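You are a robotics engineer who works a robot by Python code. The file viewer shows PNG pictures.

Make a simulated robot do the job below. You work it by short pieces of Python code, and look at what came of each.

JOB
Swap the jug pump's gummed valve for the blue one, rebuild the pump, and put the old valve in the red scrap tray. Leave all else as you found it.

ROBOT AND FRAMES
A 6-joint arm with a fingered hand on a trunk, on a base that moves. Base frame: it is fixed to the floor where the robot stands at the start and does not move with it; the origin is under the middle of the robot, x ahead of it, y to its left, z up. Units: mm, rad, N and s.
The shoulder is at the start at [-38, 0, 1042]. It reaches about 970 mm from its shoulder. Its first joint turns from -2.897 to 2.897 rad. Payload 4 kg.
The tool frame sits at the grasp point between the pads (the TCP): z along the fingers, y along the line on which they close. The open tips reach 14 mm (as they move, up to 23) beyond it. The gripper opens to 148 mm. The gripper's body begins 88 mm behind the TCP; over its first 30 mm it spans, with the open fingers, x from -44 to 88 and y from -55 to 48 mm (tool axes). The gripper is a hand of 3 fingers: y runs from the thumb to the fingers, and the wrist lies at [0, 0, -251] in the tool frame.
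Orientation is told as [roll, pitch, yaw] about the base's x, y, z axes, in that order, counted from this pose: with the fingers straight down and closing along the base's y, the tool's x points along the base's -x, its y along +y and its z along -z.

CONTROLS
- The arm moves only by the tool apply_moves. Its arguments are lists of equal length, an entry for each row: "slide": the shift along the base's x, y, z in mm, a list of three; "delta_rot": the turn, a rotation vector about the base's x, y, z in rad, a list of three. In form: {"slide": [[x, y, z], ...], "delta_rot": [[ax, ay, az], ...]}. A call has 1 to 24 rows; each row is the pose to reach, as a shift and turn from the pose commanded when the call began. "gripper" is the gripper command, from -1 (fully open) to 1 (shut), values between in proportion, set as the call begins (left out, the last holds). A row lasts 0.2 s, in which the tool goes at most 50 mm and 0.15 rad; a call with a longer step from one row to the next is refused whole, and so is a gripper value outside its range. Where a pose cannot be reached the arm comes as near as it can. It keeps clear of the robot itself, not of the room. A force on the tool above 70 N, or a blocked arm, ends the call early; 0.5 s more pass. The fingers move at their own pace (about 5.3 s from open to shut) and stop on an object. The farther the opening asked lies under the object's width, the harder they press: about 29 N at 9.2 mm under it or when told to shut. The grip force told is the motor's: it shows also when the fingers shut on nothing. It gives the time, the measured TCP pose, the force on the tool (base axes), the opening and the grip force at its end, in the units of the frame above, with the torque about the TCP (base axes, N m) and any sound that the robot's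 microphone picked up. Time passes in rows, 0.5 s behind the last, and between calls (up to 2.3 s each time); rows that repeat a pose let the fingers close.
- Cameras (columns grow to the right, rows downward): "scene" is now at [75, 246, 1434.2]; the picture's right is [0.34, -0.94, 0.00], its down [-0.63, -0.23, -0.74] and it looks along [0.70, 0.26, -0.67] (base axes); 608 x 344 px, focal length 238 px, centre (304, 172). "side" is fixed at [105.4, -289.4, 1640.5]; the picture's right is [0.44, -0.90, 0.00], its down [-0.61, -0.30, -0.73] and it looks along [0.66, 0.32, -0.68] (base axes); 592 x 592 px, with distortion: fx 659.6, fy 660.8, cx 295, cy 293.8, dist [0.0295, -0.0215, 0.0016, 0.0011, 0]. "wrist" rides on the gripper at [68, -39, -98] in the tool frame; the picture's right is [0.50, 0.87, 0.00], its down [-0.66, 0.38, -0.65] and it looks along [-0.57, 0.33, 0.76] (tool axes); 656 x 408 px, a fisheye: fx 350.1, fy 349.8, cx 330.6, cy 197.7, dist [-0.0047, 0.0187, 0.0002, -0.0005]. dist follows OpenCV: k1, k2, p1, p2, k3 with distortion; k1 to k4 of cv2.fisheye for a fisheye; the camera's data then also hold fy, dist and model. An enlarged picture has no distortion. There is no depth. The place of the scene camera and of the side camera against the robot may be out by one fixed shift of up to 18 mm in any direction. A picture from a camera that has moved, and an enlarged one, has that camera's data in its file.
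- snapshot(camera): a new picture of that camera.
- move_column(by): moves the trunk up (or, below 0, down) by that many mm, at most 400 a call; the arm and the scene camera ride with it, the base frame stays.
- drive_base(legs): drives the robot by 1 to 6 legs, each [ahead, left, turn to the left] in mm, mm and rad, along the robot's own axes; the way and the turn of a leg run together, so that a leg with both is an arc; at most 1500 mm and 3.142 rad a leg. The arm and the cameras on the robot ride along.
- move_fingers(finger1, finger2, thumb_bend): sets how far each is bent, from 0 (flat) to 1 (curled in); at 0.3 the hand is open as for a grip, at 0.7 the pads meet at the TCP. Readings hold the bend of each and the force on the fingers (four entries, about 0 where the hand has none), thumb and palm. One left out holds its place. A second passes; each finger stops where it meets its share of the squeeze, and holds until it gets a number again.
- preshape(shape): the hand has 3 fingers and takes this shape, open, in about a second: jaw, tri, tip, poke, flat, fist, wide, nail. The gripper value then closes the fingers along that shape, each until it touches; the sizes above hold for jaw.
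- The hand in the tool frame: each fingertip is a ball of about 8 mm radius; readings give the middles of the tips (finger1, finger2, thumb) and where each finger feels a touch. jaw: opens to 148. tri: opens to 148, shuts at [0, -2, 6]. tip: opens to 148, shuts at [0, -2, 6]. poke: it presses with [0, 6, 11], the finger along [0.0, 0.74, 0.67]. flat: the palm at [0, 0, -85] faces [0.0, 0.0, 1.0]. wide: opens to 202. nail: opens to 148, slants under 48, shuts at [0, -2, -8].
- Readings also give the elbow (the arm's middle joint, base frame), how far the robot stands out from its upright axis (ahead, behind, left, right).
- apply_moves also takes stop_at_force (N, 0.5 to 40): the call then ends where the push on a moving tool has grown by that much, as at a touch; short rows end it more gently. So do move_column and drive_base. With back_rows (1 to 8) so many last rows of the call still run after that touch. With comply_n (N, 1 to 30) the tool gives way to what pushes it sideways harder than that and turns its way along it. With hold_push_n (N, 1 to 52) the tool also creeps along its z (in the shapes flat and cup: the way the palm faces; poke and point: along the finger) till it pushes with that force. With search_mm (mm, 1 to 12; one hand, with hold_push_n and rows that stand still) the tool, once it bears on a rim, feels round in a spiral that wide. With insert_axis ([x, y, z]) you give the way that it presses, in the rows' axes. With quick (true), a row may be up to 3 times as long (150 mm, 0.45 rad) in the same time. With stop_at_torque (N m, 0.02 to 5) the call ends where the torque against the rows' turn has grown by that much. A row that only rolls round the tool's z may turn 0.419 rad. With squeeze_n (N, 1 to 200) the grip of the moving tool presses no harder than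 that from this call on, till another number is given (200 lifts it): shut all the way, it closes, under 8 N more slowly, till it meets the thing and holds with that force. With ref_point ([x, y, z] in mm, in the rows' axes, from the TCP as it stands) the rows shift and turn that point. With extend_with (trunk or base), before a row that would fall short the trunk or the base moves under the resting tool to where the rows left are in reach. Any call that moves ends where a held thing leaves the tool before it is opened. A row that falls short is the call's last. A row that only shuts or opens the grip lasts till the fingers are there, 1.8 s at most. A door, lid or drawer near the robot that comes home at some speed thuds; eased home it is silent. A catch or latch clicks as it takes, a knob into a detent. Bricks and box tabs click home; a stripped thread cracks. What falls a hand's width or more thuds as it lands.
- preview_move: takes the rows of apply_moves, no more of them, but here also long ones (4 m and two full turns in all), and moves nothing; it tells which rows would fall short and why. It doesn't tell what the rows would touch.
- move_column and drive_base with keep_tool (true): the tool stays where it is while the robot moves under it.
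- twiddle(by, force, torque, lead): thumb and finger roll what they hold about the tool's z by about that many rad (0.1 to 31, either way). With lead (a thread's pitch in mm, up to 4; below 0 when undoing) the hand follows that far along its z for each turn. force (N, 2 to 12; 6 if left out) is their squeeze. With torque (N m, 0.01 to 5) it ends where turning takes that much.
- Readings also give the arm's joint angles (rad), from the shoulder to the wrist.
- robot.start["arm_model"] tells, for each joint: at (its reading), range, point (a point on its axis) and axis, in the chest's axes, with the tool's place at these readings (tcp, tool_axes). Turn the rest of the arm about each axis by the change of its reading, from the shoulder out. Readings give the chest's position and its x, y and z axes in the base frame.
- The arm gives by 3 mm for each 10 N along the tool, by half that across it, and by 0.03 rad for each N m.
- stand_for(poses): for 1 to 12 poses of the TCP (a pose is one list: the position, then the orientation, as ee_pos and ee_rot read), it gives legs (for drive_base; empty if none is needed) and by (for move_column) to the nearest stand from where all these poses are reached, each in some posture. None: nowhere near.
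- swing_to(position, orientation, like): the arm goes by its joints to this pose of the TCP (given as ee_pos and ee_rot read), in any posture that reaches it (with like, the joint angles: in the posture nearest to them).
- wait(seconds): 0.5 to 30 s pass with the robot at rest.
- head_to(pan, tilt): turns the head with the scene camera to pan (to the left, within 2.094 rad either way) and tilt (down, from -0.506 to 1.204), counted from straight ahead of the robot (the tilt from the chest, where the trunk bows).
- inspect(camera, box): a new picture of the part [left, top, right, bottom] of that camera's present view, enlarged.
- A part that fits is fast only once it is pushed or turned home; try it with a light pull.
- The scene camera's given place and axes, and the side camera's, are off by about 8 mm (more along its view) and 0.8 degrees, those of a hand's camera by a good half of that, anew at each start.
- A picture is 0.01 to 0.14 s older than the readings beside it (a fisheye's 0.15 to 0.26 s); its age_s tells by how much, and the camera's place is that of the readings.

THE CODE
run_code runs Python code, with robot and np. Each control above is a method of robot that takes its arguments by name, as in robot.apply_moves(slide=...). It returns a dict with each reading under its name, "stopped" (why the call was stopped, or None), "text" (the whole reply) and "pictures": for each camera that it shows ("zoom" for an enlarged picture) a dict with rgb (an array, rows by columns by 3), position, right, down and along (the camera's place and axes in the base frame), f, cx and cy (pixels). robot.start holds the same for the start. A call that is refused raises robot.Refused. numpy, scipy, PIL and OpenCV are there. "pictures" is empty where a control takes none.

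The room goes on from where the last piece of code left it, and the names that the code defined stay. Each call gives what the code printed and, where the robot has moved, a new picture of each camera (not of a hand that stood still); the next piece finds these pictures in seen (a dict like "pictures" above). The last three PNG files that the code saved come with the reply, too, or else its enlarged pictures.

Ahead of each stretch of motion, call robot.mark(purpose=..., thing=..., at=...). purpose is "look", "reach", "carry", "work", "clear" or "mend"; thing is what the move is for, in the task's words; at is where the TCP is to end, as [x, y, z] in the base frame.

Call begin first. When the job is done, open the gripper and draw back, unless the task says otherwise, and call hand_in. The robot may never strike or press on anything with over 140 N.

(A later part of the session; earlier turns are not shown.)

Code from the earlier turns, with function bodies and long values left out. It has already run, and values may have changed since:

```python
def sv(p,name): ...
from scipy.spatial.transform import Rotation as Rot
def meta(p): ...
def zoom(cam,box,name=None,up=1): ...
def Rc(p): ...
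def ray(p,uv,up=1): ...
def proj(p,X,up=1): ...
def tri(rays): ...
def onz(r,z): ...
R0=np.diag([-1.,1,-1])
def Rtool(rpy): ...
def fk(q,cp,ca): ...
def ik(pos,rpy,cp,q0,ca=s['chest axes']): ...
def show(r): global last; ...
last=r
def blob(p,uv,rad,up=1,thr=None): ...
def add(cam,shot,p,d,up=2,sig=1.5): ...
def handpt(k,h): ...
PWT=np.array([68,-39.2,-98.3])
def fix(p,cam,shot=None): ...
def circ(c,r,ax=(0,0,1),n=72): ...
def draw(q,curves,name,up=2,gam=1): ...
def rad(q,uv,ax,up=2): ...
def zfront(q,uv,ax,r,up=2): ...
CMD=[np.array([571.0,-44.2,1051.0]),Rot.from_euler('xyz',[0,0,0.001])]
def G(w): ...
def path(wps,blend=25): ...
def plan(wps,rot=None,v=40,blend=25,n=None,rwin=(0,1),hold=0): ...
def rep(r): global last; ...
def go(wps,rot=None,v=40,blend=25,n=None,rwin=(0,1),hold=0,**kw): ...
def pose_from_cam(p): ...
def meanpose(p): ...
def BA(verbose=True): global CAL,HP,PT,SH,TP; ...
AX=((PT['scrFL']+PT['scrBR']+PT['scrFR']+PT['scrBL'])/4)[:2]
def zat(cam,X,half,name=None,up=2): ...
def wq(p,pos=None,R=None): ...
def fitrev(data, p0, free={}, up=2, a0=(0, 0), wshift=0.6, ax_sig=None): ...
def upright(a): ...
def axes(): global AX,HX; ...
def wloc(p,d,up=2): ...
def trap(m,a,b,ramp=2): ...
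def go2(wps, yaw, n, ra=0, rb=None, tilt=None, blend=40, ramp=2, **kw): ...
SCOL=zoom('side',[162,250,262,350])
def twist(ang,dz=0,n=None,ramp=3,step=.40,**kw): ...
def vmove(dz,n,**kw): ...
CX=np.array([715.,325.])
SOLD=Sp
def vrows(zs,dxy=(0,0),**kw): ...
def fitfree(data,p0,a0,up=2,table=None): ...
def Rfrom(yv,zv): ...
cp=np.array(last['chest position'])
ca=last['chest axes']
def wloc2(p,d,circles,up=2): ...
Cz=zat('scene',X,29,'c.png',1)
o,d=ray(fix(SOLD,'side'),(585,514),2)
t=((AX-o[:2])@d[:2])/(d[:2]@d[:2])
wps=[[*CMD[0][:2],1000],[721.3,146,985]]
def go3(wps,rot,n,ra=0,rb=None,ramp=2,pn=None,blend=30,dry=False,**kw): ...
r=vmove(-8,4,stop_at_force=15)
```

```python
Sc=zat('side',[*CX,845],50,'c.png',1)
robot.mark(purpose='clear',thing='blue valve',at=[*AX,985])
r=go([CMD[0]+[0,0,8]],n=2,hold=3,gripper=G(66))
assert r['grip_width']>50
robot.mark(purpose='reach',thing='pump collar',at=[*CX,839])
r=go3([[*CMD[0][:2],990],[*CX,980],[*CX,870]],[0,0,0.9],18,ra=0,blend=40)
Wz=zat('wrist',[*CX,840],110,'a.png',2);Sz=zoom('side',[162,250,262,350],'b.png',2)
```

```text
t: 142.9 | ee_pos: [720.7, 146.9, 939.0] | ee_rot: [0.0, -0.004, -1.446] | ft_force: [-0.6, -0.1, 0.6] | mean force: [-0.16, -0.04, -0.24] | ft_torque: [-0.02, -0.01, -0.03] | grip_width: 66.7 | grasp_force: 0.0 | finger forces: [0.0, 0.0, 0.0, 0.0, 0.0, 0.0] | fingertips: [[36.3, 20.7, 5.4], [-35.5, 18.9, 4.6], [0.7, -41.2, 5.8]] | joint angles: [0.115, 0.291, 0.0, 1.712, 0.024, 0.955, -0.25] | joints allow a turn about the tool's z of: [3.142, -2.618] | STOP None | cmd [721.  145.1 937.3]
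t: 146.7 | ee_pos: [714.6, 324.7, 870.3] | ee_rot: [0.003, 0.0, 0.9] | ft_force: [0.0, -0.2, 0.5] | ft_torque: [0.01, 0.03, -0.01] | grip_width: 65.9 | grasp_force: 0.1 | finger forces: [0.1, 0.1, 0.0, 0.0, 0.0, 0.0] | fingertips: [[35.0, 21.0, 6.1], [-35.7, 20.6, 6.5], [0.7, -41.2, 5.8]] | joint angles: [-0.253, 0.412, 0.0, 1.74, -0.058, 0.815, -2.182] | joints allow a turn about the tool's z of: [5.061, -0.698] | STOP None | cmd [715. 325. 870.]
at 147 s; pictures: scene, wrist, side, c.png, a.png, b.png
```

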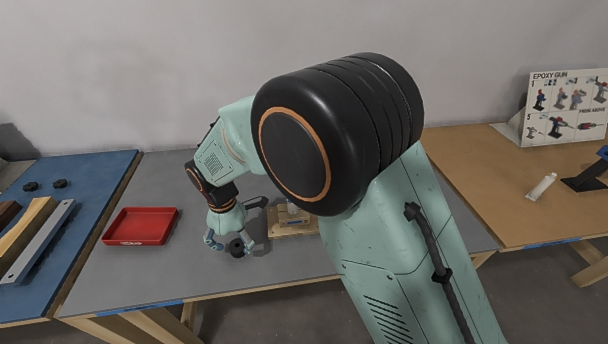

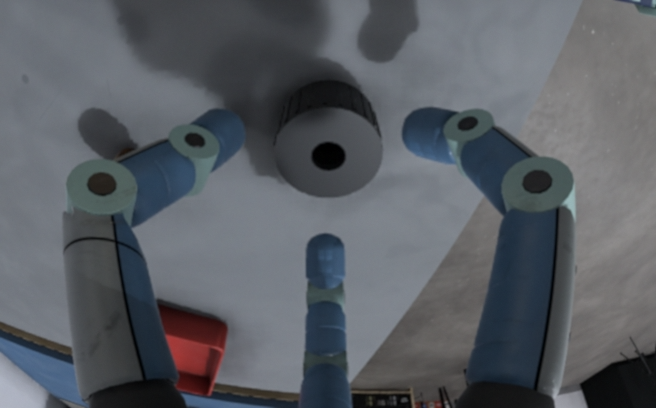

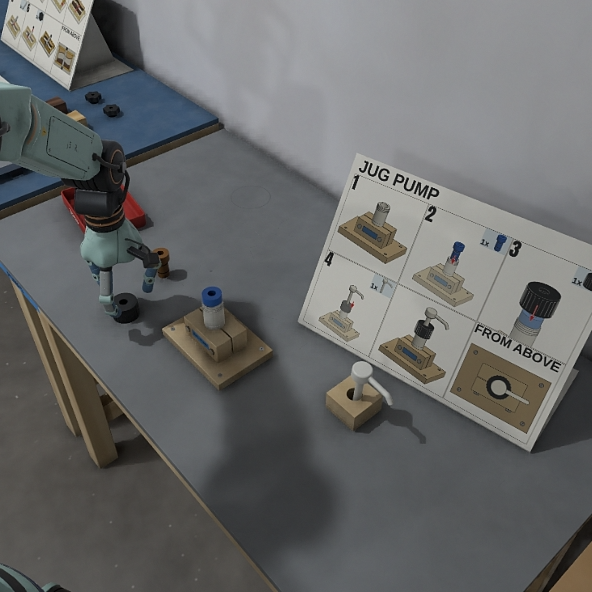

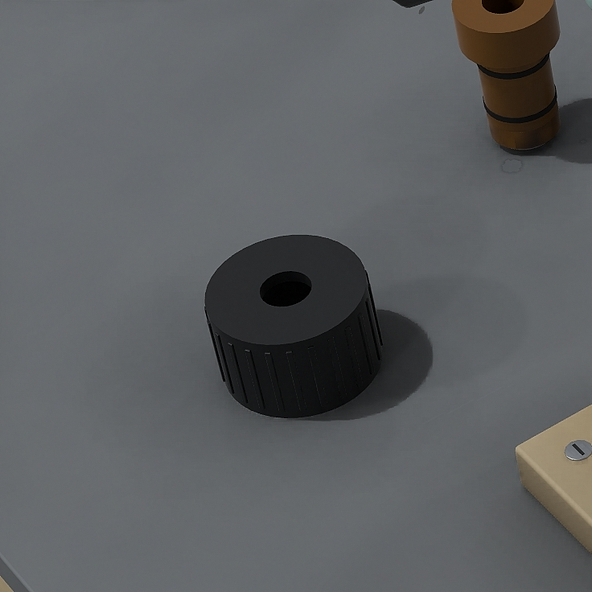

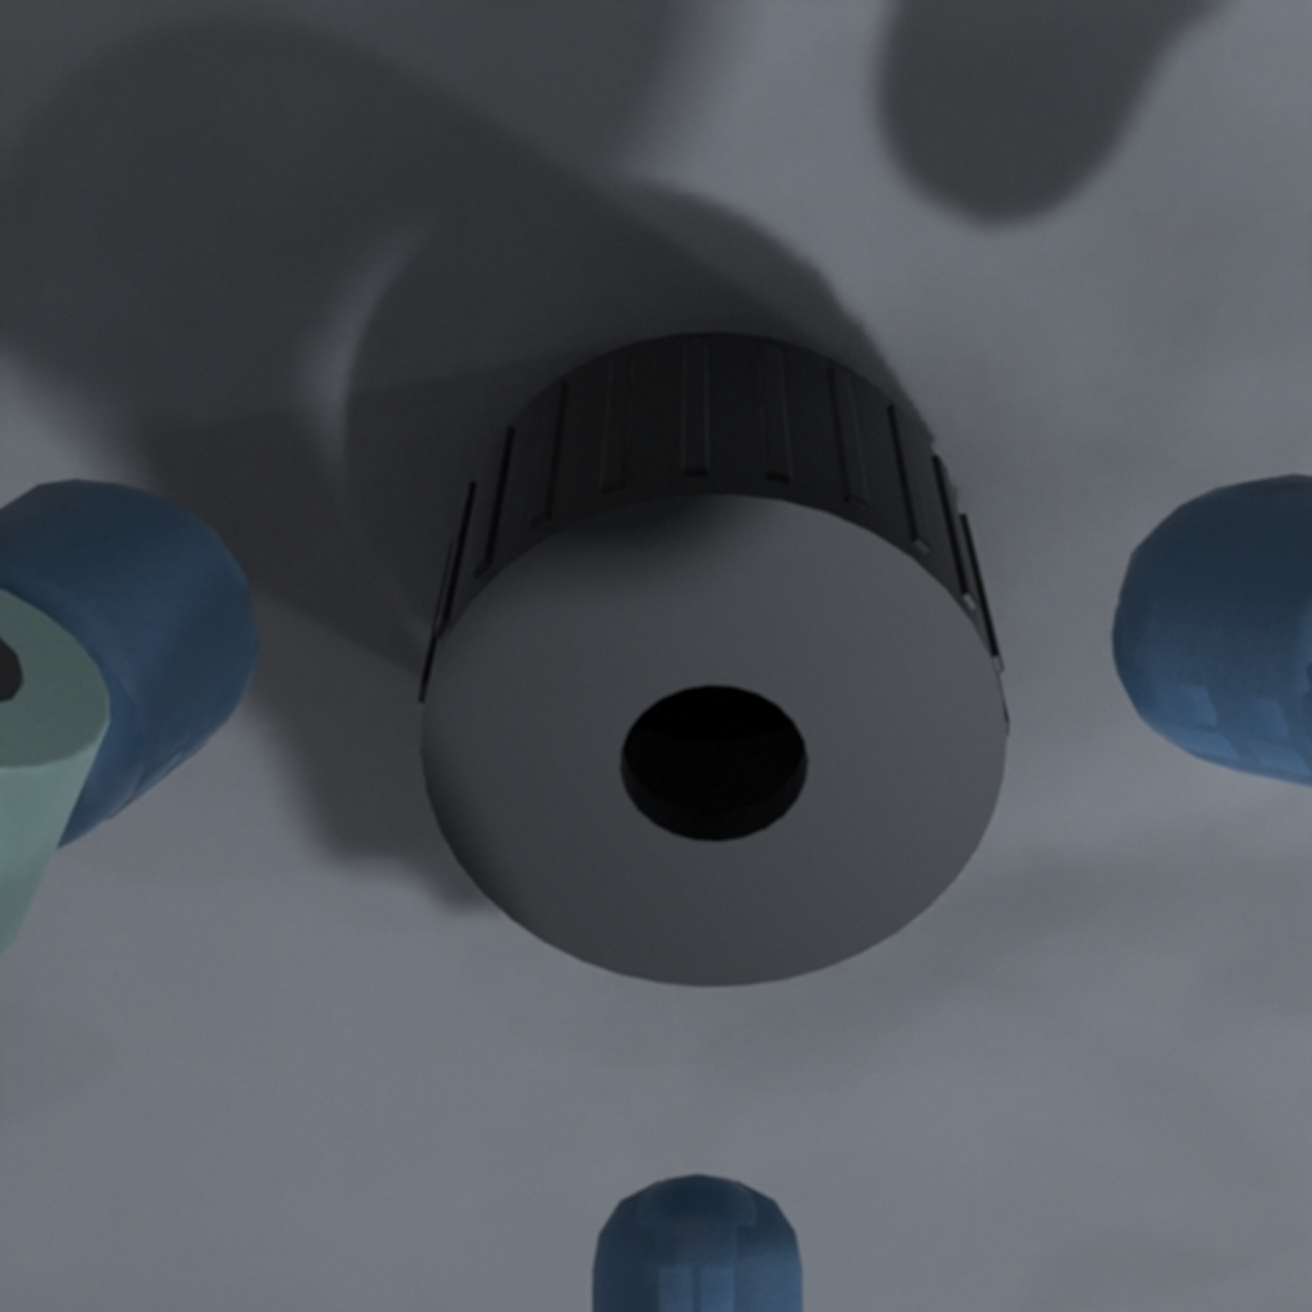

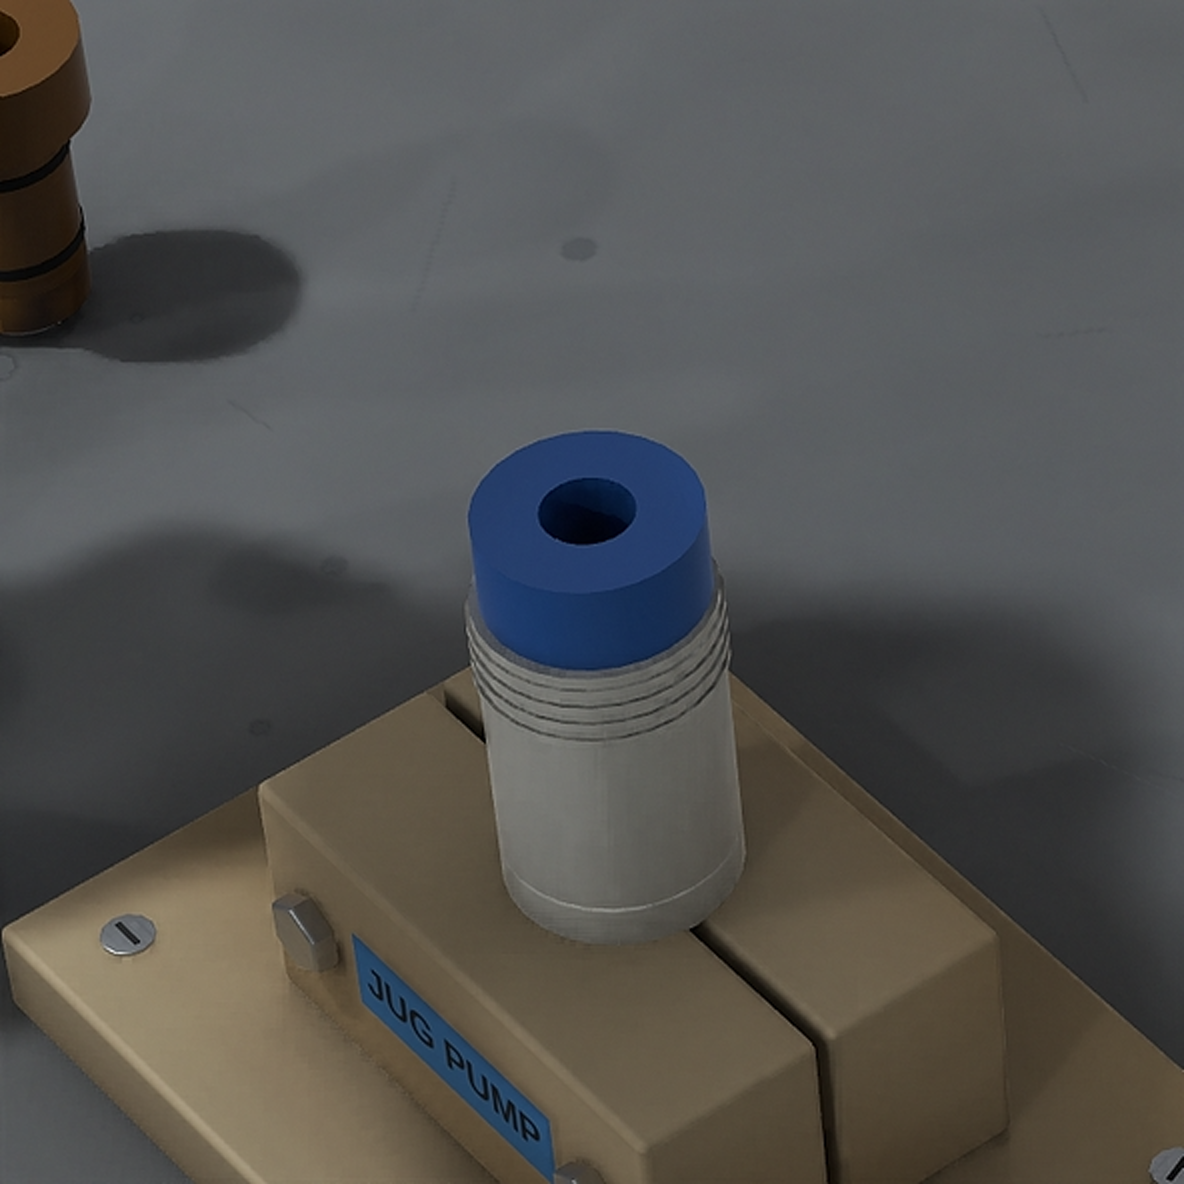

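```python
ct=onz(ray(fix(Sc,'side'),(285.5,289),1),849.2); print(ct,onz(ray(wq(Wz),(714.5,764),2),849.2))
PT['ct']=ct; w,tp=wloc(Wz,{'ct':(714.5,764)})
tg=CMD[0]+np.r_[ct[:2],840]-tp; print(tg); assert np.linalg.norm(tg[:2]-CX)<4
robot.mark(purpose='reach',thing='pump collar',at=list(tg))
r=go([tg],v=14)
r=go([CMD[0]],n=1,hold=4,gripper=1,squeeze_n=6)
assert 39<r['grip_width']<48
robot.mark(purpose='carry',thing='pump collar',at=[*AX,942])
r=go([[*CMD[0][:2],990],[721.3,146,990],[721.3,146,968]],rot=[0,0,1.05],v=36,blend=45,gripper=1,squeeze_n=18)
X=np.r_[AX,945]
Wz=zat('wrist',X,120,'a.png');Sz=zat('side',X,50,'b.png');Cz=zat('scene',X,29,'c.png')
```

```text
[712.888 326.995 849.2  ] [712.251 325.149 849.2  ]
tool [714.873 326.082 871.204] d [ 0.533  1.206  0.855  0.096 -0.035 -0.01 ] rms 0.71
[713.014 325.913 838.796]
t: 147.8 | ee_pos: [712.7, 325.3, 839.9] | ee_rot: [0.003, 0.0, 0.9] | ft_force: [-0.8, 1.1, 0.0] | ft_torque: [0.02, -0.04, -0.01] | grip_width: 65.9 | grasp_force: 0.1 | finger forces: [0.0, 0.0, 0.0, 0.0, 0.0, 0.0] | fingertips: [[35.0, 21.0, 6.1], [-35.7, 20.6, 6.5], [0.7, -41.2, 5.8]] | joint angles: [-0.253, 0.463, 0.0, 1.761, -0.063, 0.745, -2.173] | joints allow a turn about the tool's z of: [5.061, -0.698] | STOP None | cmd [713.014 325.913 838.796]
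t: 150.0 | ee_pos: [712.5, 325.1, 840.1] | ee_rot: [0.003, 0.0, 0.9] | ft_force: [-0.2, 0.3, -0.1] | mean force: [-0.01, -0.14, 0.05] | ft_torque: [0.0, -0.02, 0.0] | grip_width: 41.2 | grasp_force: 6.3 | finger forces: [5.0, 5.3, 0.1, 0.0, 5.8, 0.0] | fingertips: [[25.5, 15.4, 7.3], [-23.3, 13.1, 5.8], [-0.3, -28.2, 6.2]] | touch: [[21.4, 11.4, 5.8], [-17.4, 13.0, 5.8], [-0.3, -22.9, 6.0]] | joint angles: [-0.253, 0.461, 0.0, 1.761, -0.063, 0.745, -2.173] | joints allow a turn about the tool's z of: [5.061, -0.698] | STOP None | cmd [713.014 325.913 838.796]
t: 153.5 | ee_pos: [722.7, 147.0, 970.0] | ee_rot: [0.003, 0.0, 1.054] | ft_force: [-0.4, -0.7, -0.6] | ft_torque: [-0.05, -0.02, 0.0] | grip_width: 41.3 | grasp_force: 17.9 | finger forces: [14.8, 15.4, 0.1, 0.1, 16.5, 0.0] | fingertips: [[24.1, 14.7, 5.2], [-22.9, 14.4, 5.9], [-0.3, -26.8, 5.1]] | touch: [[21.0, 11.1, 4.5], [-18.9, 13.0, 6.3], [-0.3, -22.0, 5.1]] | joint angles: [0.115, 0.26, 0.0, 1.663, 0.024, 1.037, -2.749] | joints allow a turn about the tool's z of: [5.76, -0.175] | STOP None | cmd [721.3 146.  968. ]
at 153 s; pictures: scene, wrist, side, a.png, b.png, c.png
```

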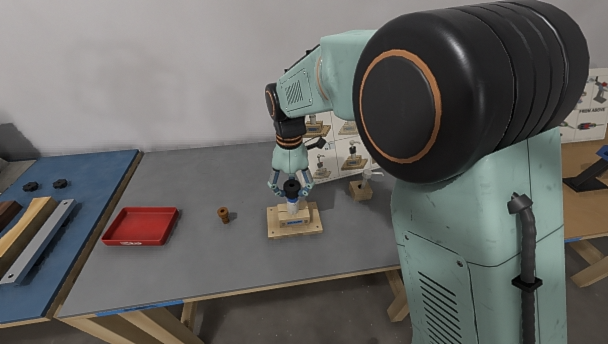

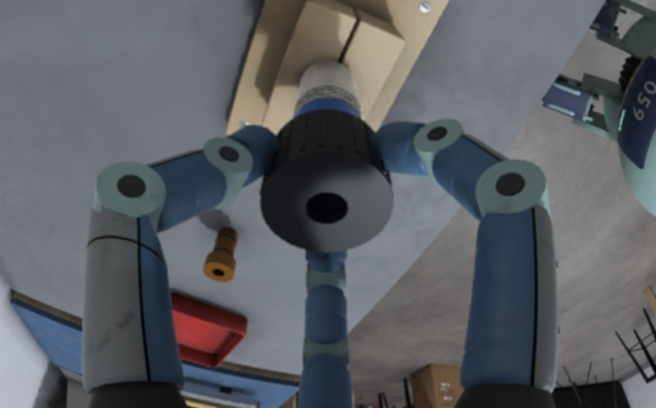

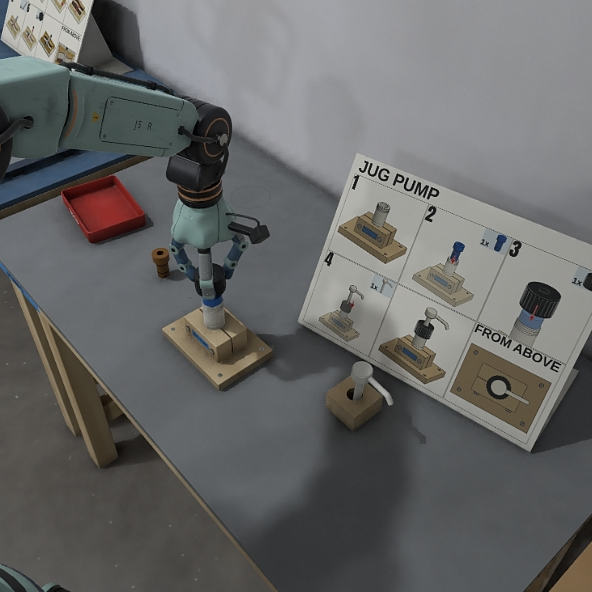

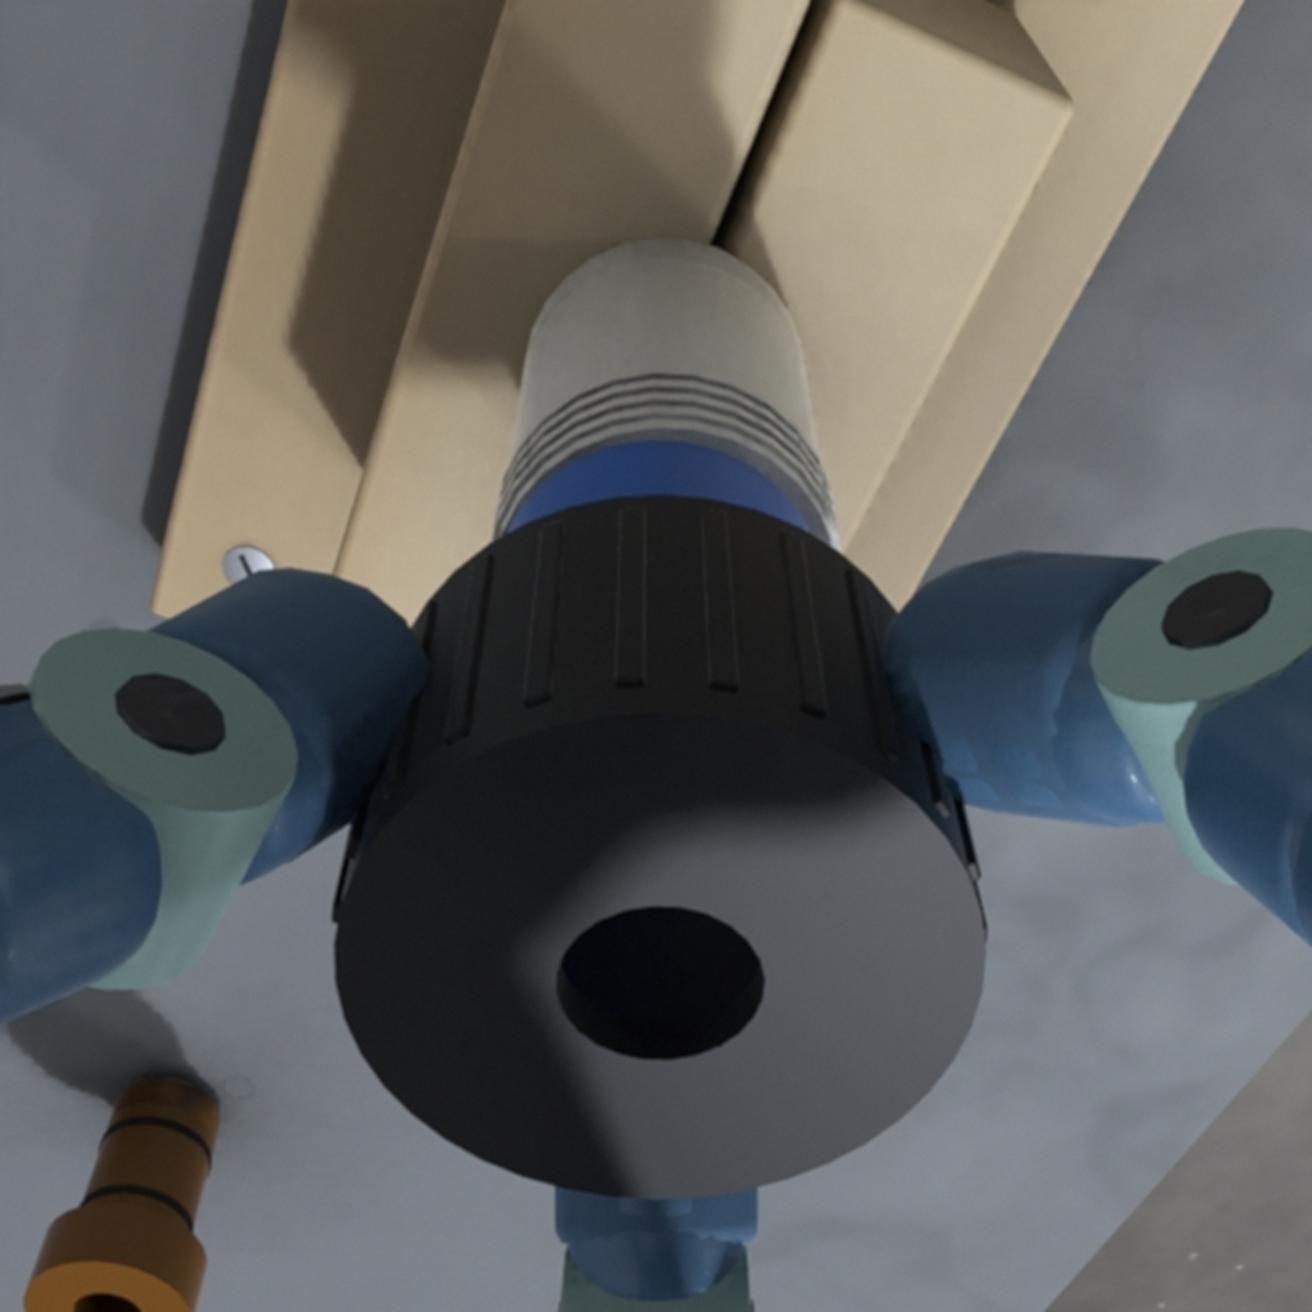

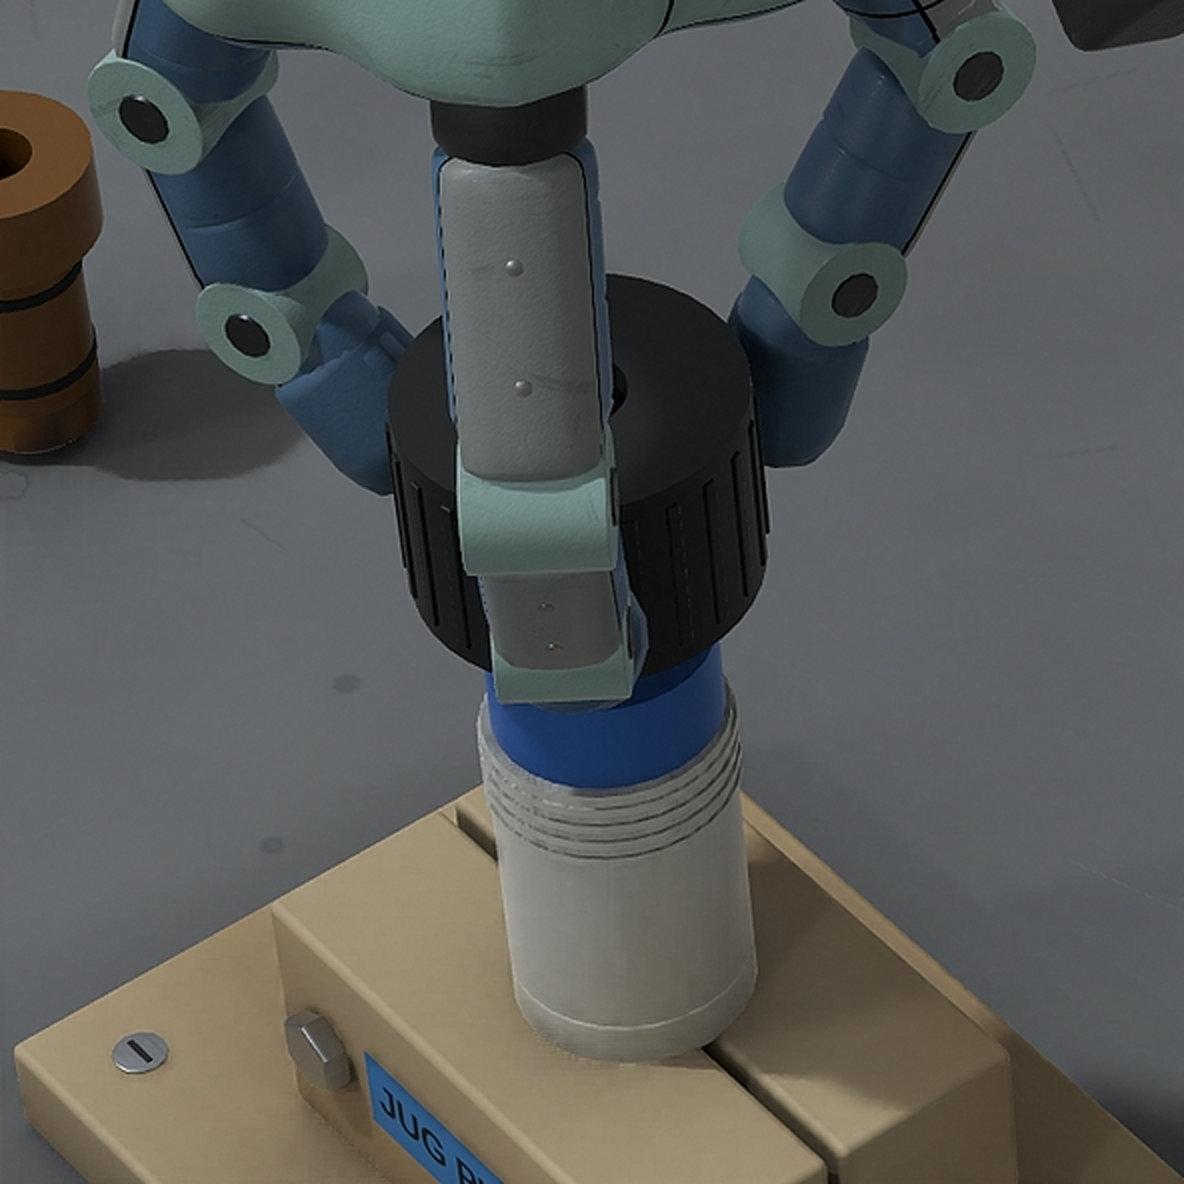

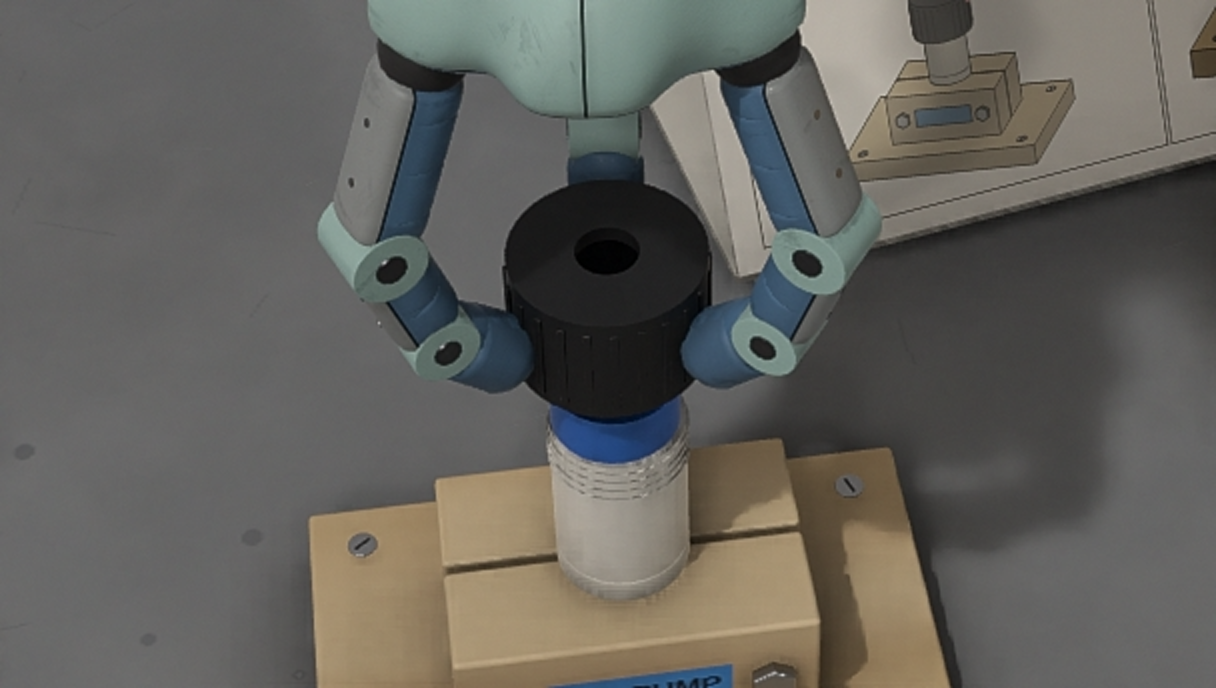

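```python
w,tp=wloc2(Wz,{'scrBL':(248,567),'blkFR':(1073,101)},[(np.r_[AX,924.3],15.6,[(665,441)])])
sd_,c=fix(Sz,'side'),fix(Cz,'scene',6)
top,a,v,ws=fitrev([(w,1,'c',0,'R',[(335,965),(986,945),(662,1199),(655,713),(450,1138),(880,1133)]),(w,1,'c',0,'rh',[(557,985),(764,982),(661,907),(661,1060)]),(w,1,'c','H','R',[(660,496),(520,527),(800,528)]),
(sd_,0,'c',0,'R',[(388,405),(752,380),(612,274),(690,296),(425,325)]),(sd_,0,'c','H','R',[(485,669),(655,672),(730,634),(440,645)]),
(c,0,'pt',0,0,[(607,251)]),(c,0,'c',0,'R',[(505,255),(710,250),(607,180)]),(c,0,'c','H','R',[(611,418),(555,403),(670,399)])],[721,146,978],{'R':23.4,'rh':7.4,'H':30.5},wshift=.2)
bot=top-a*v['H']; print('bottom',bot,'off',bot[:2]-AX,'top off',top[:2]-AX,'tilt',np.degrees(np.arccos(a[2])),'tool off',tp[:2]-AX)
```

```text
tool [722.98  146.639 968.37 ] d [ 0.838 -0.141 -0.498  0.678 -0.153 -3.347] rms 1.62
ref [721.629 146.259 980.233] axis [ 0.002 -0.004  1.   ] wshift [-0.084  0.     0.283] {'R': np.float64(23.06), 'rh': np.float64(7.38), 'H': np.float64(30.14)} rms 1.02 sd [0.158 0.132 0.19  0.006 0.004]
bottom [721.581 146.387 950.094] off [0.553 0.505] top off [0.601 0.377] tilt 0.25872191664986305 tool off [1.953 0.757]
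at 153 s; pictures: none, as the robot has not moved
```

```python
robot.mark(purpose='carry',thing='pump collar',at=[*AX,939])
r=vrows([-4,-9,-14,-19,-23,-26,-28,-30,-32,-34],dxy=(-.8,-.5),stop_at_force=4)
Sz=zoom('side',[162,250,262,350],'b.png',1);Cz=zat('scene',X,29,'c.png')
```

```text
t: 155.7 | ee_pos: [721.4, 147.8, 940.1] | ee_rot: [0.001, -0.002, 1.054] | ft_force: [2.7, 2.4, -1.5] | ft_torque: [0.01, -0.01, 0.03] | grip_width: 41.5 | grasp_force: 18.2 | finger forces: [15.2, 16.9, 0.1, 0.0, 17.2, 0.1] | fingertips: [[23.5, 14.7, 4.8], [-24.0, 13.7, 5.7], [-0.3, -26.8, 5.1]] | touch: [[20.0, 11.5, 5.9], [-19.6, 11.8, 6.0], [-0.9, -21.7, 5.2]] | joint angles: [0.117, 0.291, 0.0, 1.705, 0.028, 0.963, -2.754] | joints allow a turn about the tool's z of: [5.76, -0.175] | stopped in row 9: the force on the tool changed by as much as was asked; the commanded pose now lies on the row's line, as far along as the tool got | STOP stopped in row 9: the force on the tool changed by as much as was asked; the commanded pose now lies on the row's line, as far along as the tool got | cmd [720.5 145.5 940.1]
at 156 s; pictures: scene, wrist, side, b.png, c.png
```

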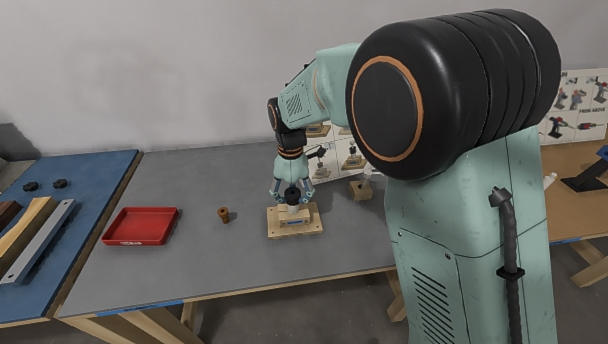

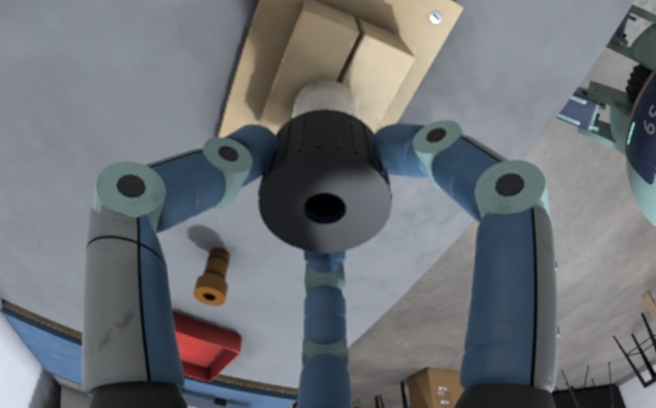

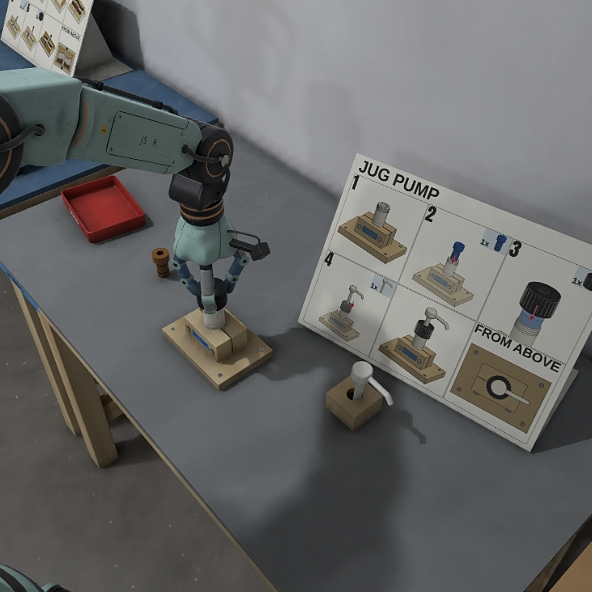

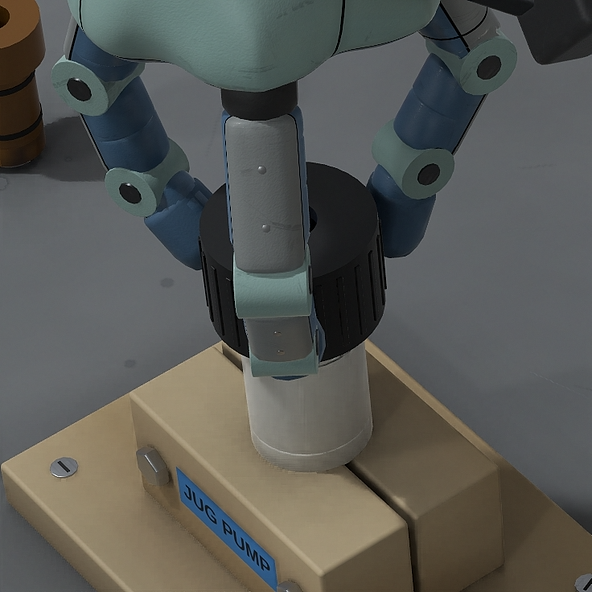

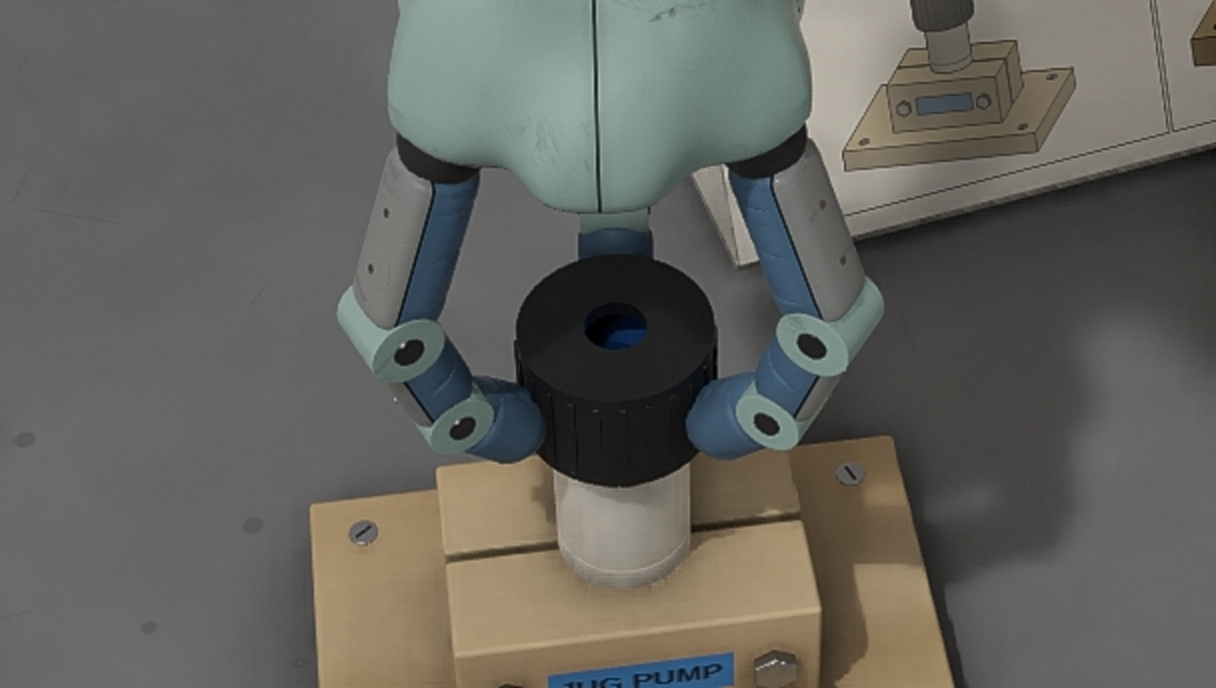

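```python
def colz(name='c.png'):
    Cz=zoom('scene',[241,172,343,230],name,2); q=fix(Cz,'scene',6)
    g=Cz['rgb'].astype(float).mean(2); zs=np.arange(900,930,.05)
    d=q['position'][:2]-AX; d/=np.linalg.norm(d)
    uv=proj(q,[[*(AX+23.1*d),z] for z in zs]); from scipy.ndimage import map_coordinates
    val=map_coordinates(g,[uv[:,1],uv[:,0]],order=1); th=(val[:60].mean()+val[-60:].mean())/2
    z=zs[np.argmax(val<th)]; print('collar bottom z',round(z,2)); return z
colz()
robot.mark(purpose='work',thing='pump collar',at=[*AX,936])
r=twist(-5.5,dz=-4.2,ramp=3,stop_at_torque=0.5)
colz();Sz=zoom('side',[162,250,262,350],'b.png',1)
```

```text
collar bottom z 921.15
t: 159.4 | ee_pos: [720.4, 144.9, 938.7] | ee_rot: [-0.002, -0.001, 1.836] | ft_force: [1.3, 3.3, 0.8] | ft_torque: [0.04, -0.02, 0.02] | grip_width: 41.8 | grasp_force: 18.0 | finger forces: [15.5, 16.6, 0.0, 0.1, 19.0, 0.1] | fingertips: [[23.7, 13.5, 4.8], [-23.2, 13.2, 4.6], [-0.3, -28.2, 4.5]] | touch: [[19.8, 10.0, 4.9], [-18.7, 11.9, 5.5], [-1.0, -23.0, 5.3]] | joint angles: [0.117, 0.291, 0.0, 1.714, 0.03, 0.953, 2.747] | joints allow a turn about the tool's z of: [0.175, -5.76] | STOP None | cmd [720.5 145.5 935.9]
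collar bottom z 918.9
at 159 s; pictures: scene, wrist, side, c.png, b.png
```

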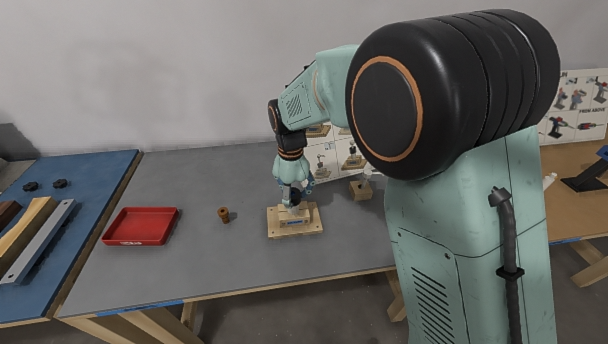

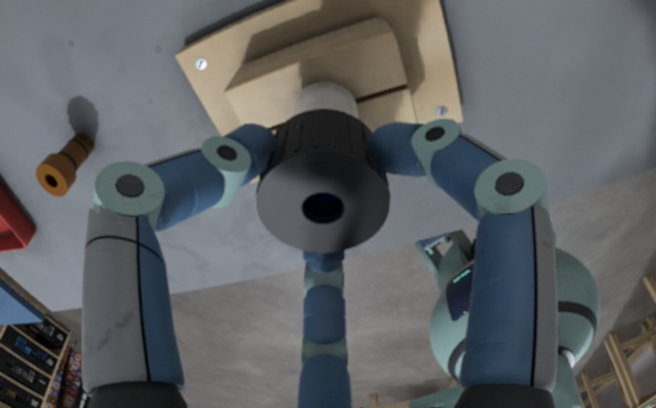

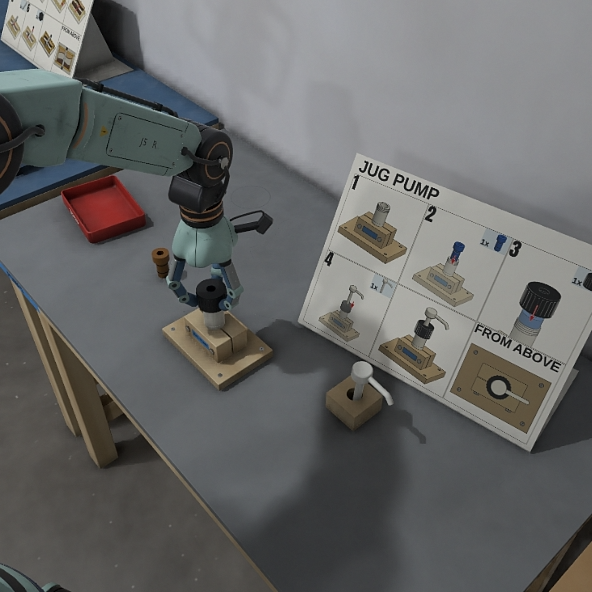

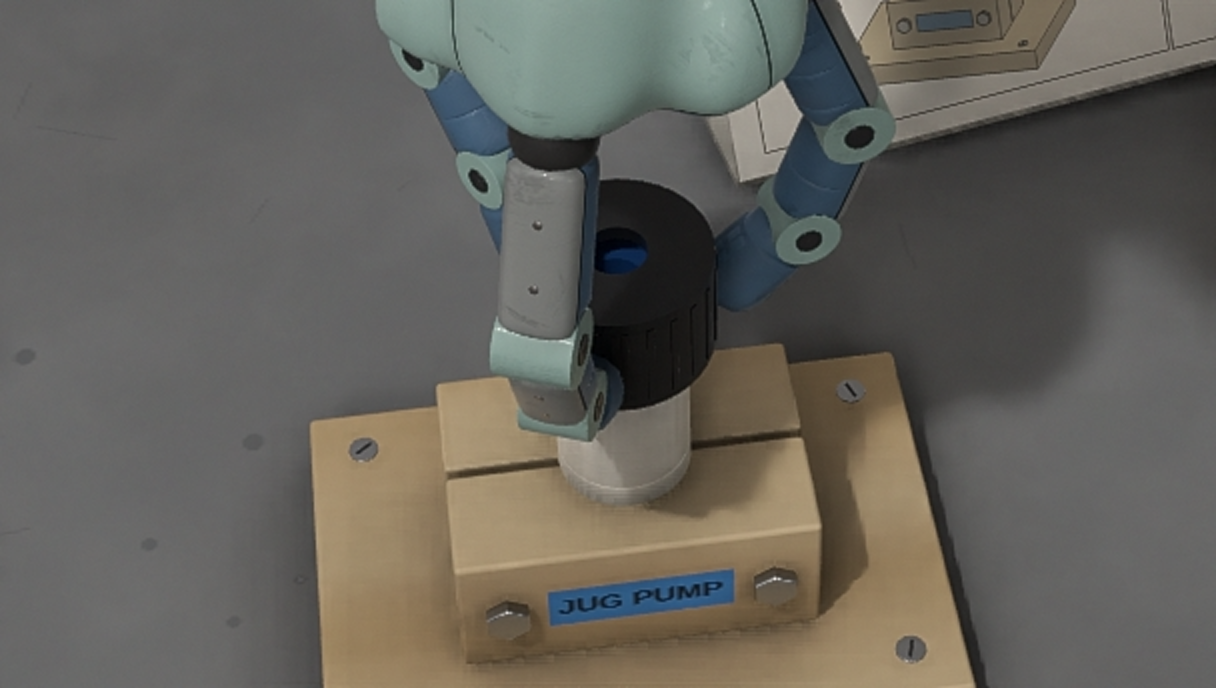

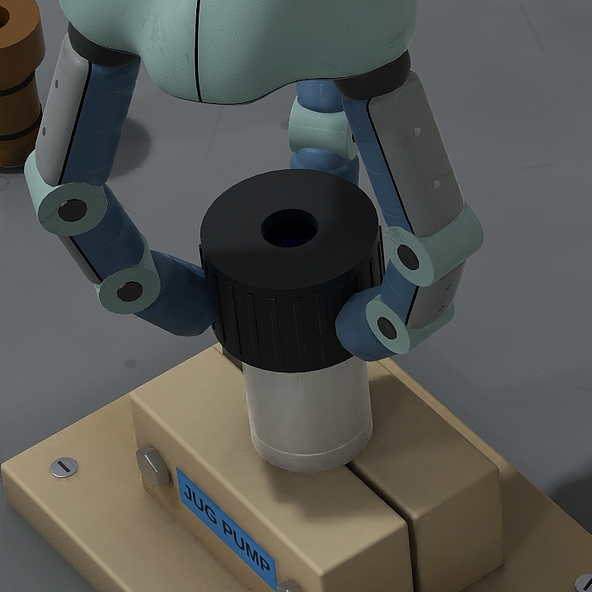

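```python
def coltop(p):
    g=p['rgb'].astype(float).mean(2)[:,300:312].mean(1); seg=g[355:410]; th=(seg[:5].mean()+seg[-5:].mean())/2; i=np.argmax(seg>th)
    return 355+i-1+(th-seg[i-1])/(seg[i]-seg[i-1])
print('edge px now',coltop(Sz),'home',coltop(SCOL))
robot.mark(purpose='work',thing='pump collar',at=[*AX,932])
for k in range(2):
    r=go([CMD[0]+([.3,.8,0] if k==0 else [0,0,0])],n=1,hold=2 if k==0 else 0,gripper=G(58))
    assert r['grip_width']>52
    r=twist(5.5,ramp=2)
    r=go([CMD[0]],n=1,gripper=1,squeeze_n=20)
    r=twist(-5.5,dz=-2.6,ramp=2,stop_at_torque=0.4)
    Sz=zoom('side',[162,250,262,350],'b.png',1); print('edge px',coltop(Sz))
    if r['stopped']: break
```

```text
edge px now 371.51597685803296 home 389.07919254658384
t: 161.2 | ee_pos: [720.4, 145.1, 938.7] | ee_rot: [-0.002, -0.001, 1.835] | ft_force: [0.1, 0.2, 0.3] | mean force: [0.11, 0.05, -0.25] | ft_torque: [0.0, 0.01, 0.07] | grip_width: 58.6 | grasp_force: 0.1 | finger forces: [0.0, 0.0, 0.0, 0.0, 0.1, 0.0] | fingertips: [[32.9, 19.5, 5.4], [-32.5, 19.2, 5.1], [-0.1, -36.6, 6.7]] | joint angles: [0.115, 0.291, 0.0, 1.714, 0.028, 0.953, 2.749] | joints allow a turn about the tool's z of: [0.175, -5.76] | STOP None | cmd [720.8 146.3 935.9]
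t: 164.9 | ee_pos: [719.6, 146.8, 937.4] | ee_rot: [0.002, 0.001, 1.049] | ft_force: [0.3, -0.7, -0.4] | ft_torque: [0.01, 0.0, 0.02] | grip_width: 58.5 | grasp_force: 0.0 | finger forces: [0.0, 0.0, 0.1, 0.0, 0.1, 0.0] | fingertips: [[32.9, 19.5, 5.4], [-32.5, 19.2, 5.1], [-0.1, -36.6, 6.7]] | joint angles: [0.113, 0.293, 0.0, 1.714, 0.024, 0.955, -2.744] | joints allow a turn about the tool's z of: [5.76, -0.175] | STOP None | cmd [720.8 146.3 935.9]
t: 166.2 | ee_pos: [719.4, 146.6, 937.0] | ee_rot: [0.002, 0.003, 1.051] | ft_force: [1.4, 0.6, 0.1] | mean force: [0.54, -0.29, 0.19] | ft_torque: [-0.04, -0.01, 0.02] | grip_width: 41.0 | grasp_force: 20.1 | finger forces: [17.0, 16.7, 0.1, 0.1, 17.9, 0.1] | fingertips: [[23.5, 12.9, 5.0], [-23.1, 12.7, 4.7], [0.0, -29.4, 5.0]] | touch: [[19.4, 10.9, 5.6], [-19.5, 9.4, 5.1], [-0.1, -24.4, 5.7]] | joint angles: [0.113, 0.293, 0.0, 1.716, 0.024, 0.953, -2.744] | joints allow a turn about the tool's z of: [5.76, -0.175] | STOP None | cmd [720.8 146.3 935.9]
t: 169.8 | ee_pos: [719.4, 146.9, 934.7] | ee_rot: [0.0, 0.003, 1.831] | ft_force: [-1.8, -2.5, 0.0] | ft_torque: [-0.02, 0.04, 0.04] | grip_width: 41.4 | grasp_force: 20.3 | finger forces: [20.7, 18.3, 0.0, 0.0, 17.4, 0.1] | fingertips: [[23.2, 13.8, 4.8], [-22.2, 13.9, 4.9], [-0.6, -27.5, 5.2]] | touch: [[19.1, 11.4, 5.0], [-17.7, 10.6, 4.6], [0.3, -22.9, 5.2]] | joint angles: [0.112, 0.297, 0.0, 1.717, 0.019, 0.944, 2.761] | joints allow a turn about the tool's z of: [0.175, -5.76] | STOP None | cmd [720.8 146.3 933.3]
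edge px 378.61934497816594
t: 170.8 | ee_pos: [721.0, 146.1, 935.3] | ee_rot: [-0.002, 0.003, 1.836] | ft_force: [-0.1, 0.5, 0.0] | mean force: [-0.66, -0.61, -0.79] | ft_torque: [0.03, 0.01, 0.03] | grip_width: 57.2 | grasp_force: 0.0 | finger forces: [0.0, 0.1, 0.0, 0.1, 0.0, 0.1] | fingertips: [[32.3, 19.4, 6.6], [-32.7, 18.5, 7.0], [-0.6, -37.8, 5.9]] | joint angles: [0.112, 0.297, 0.0, 1.716, 0.019, 0.944, 2.758] | joints allow a turn about the tool's z of: [0.175, -5.76] | STOP None | cmd [720.8 146.3 933.3]
t: 174.4 | ee_pos: [719.7, 147.3, 933.8] | ee_rot: [0.003, 0.001, 1.053] | ft_force: [0.4, -0.4, 1.0] | ft_torque: [-0.01, -0.01, -0.03] | grip_width: 57.2 | grasp_force: 0.1 | finger forces: [0.0, 0.0, 0.0, 0.0, 0.0, 0.0] | fingertips: [[32.9, 17.7, 5.6], [-32.7, 18.5, 7.0], [-0.6, -37.8, 5.9]] | joint angles: [0.113, 0.298, 0.0, 1.712, 0.026, 0.951, -2.747] | joints allow a turn about the tool's z of: [5.76, -0.175] | STOP None | cmd [720.8 146.3 933.3]
t: 175.9 | ee_pos: [720.5, 147.7, 934.7] | ee_rot: [0.001, 0.003, 1.047] | ft_force: [1.6, -1.6, 0.3] | mean force: [0.6, -0.63, 0.16] | ft_torque: [-0.08, -0.08, -0.03] | grip_width: 40.5 | grasp_force: 19.0 | finger forces: [16.8, 16.2, 0.0, 0.0, 19.6, 0.0] | fingertips: [[24.5, 14.3, 5.3], [-24.1, 13.2, 5.2], [0.7, -27.2, 5.8]] | touch: [[20.0, 10.6, 5.0], [-18.9, 12.0, 4.4], [0.0, -23.3, 7.1]] | joint angles: [0.113, 0.3, 0.0, 1.714, 0.024, 0.949, -2.742] | joints allow a turn about the tool's z of: [5.76, -0.175] | STOP None | cmd [720.8 146.3 933.3]
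t: 180.0 | ee_pos: [719.7, 146.3, 931.1] | ee_rot: [-0.005, 0.002, 1.838] | ft_force: [1.6, -0.1, -0.2] | ft_torque: [-0.03, -0.01, -0.03] | grip_width: 40.4 | grasp_force: 20.3 | finger forces: [18.4, 16.1, 0.0, 0.0, 20.2, 0.1] | fingertips: [[24.5, 14.3, 5.3], [-22.7, 13.9, 5.2], [0.7, -27.2, 5.8]] | touch: [[20.1, 10.8, 4.5], [-18.9, 12.9, 5.1], [-1.1, -23.0, 5.8]] | joint angles: [0.113, 0.298, 0.0, 1.724, 0.026, 0.934, 2.749] | joints allow a turn about the tool's z of: [0.175, -5.76] | STOP None | cmd [720.8 146.3 930.7]
edge px 385.7397202204324
at 180 s; pictures: scene, wrist, side, b.png
```

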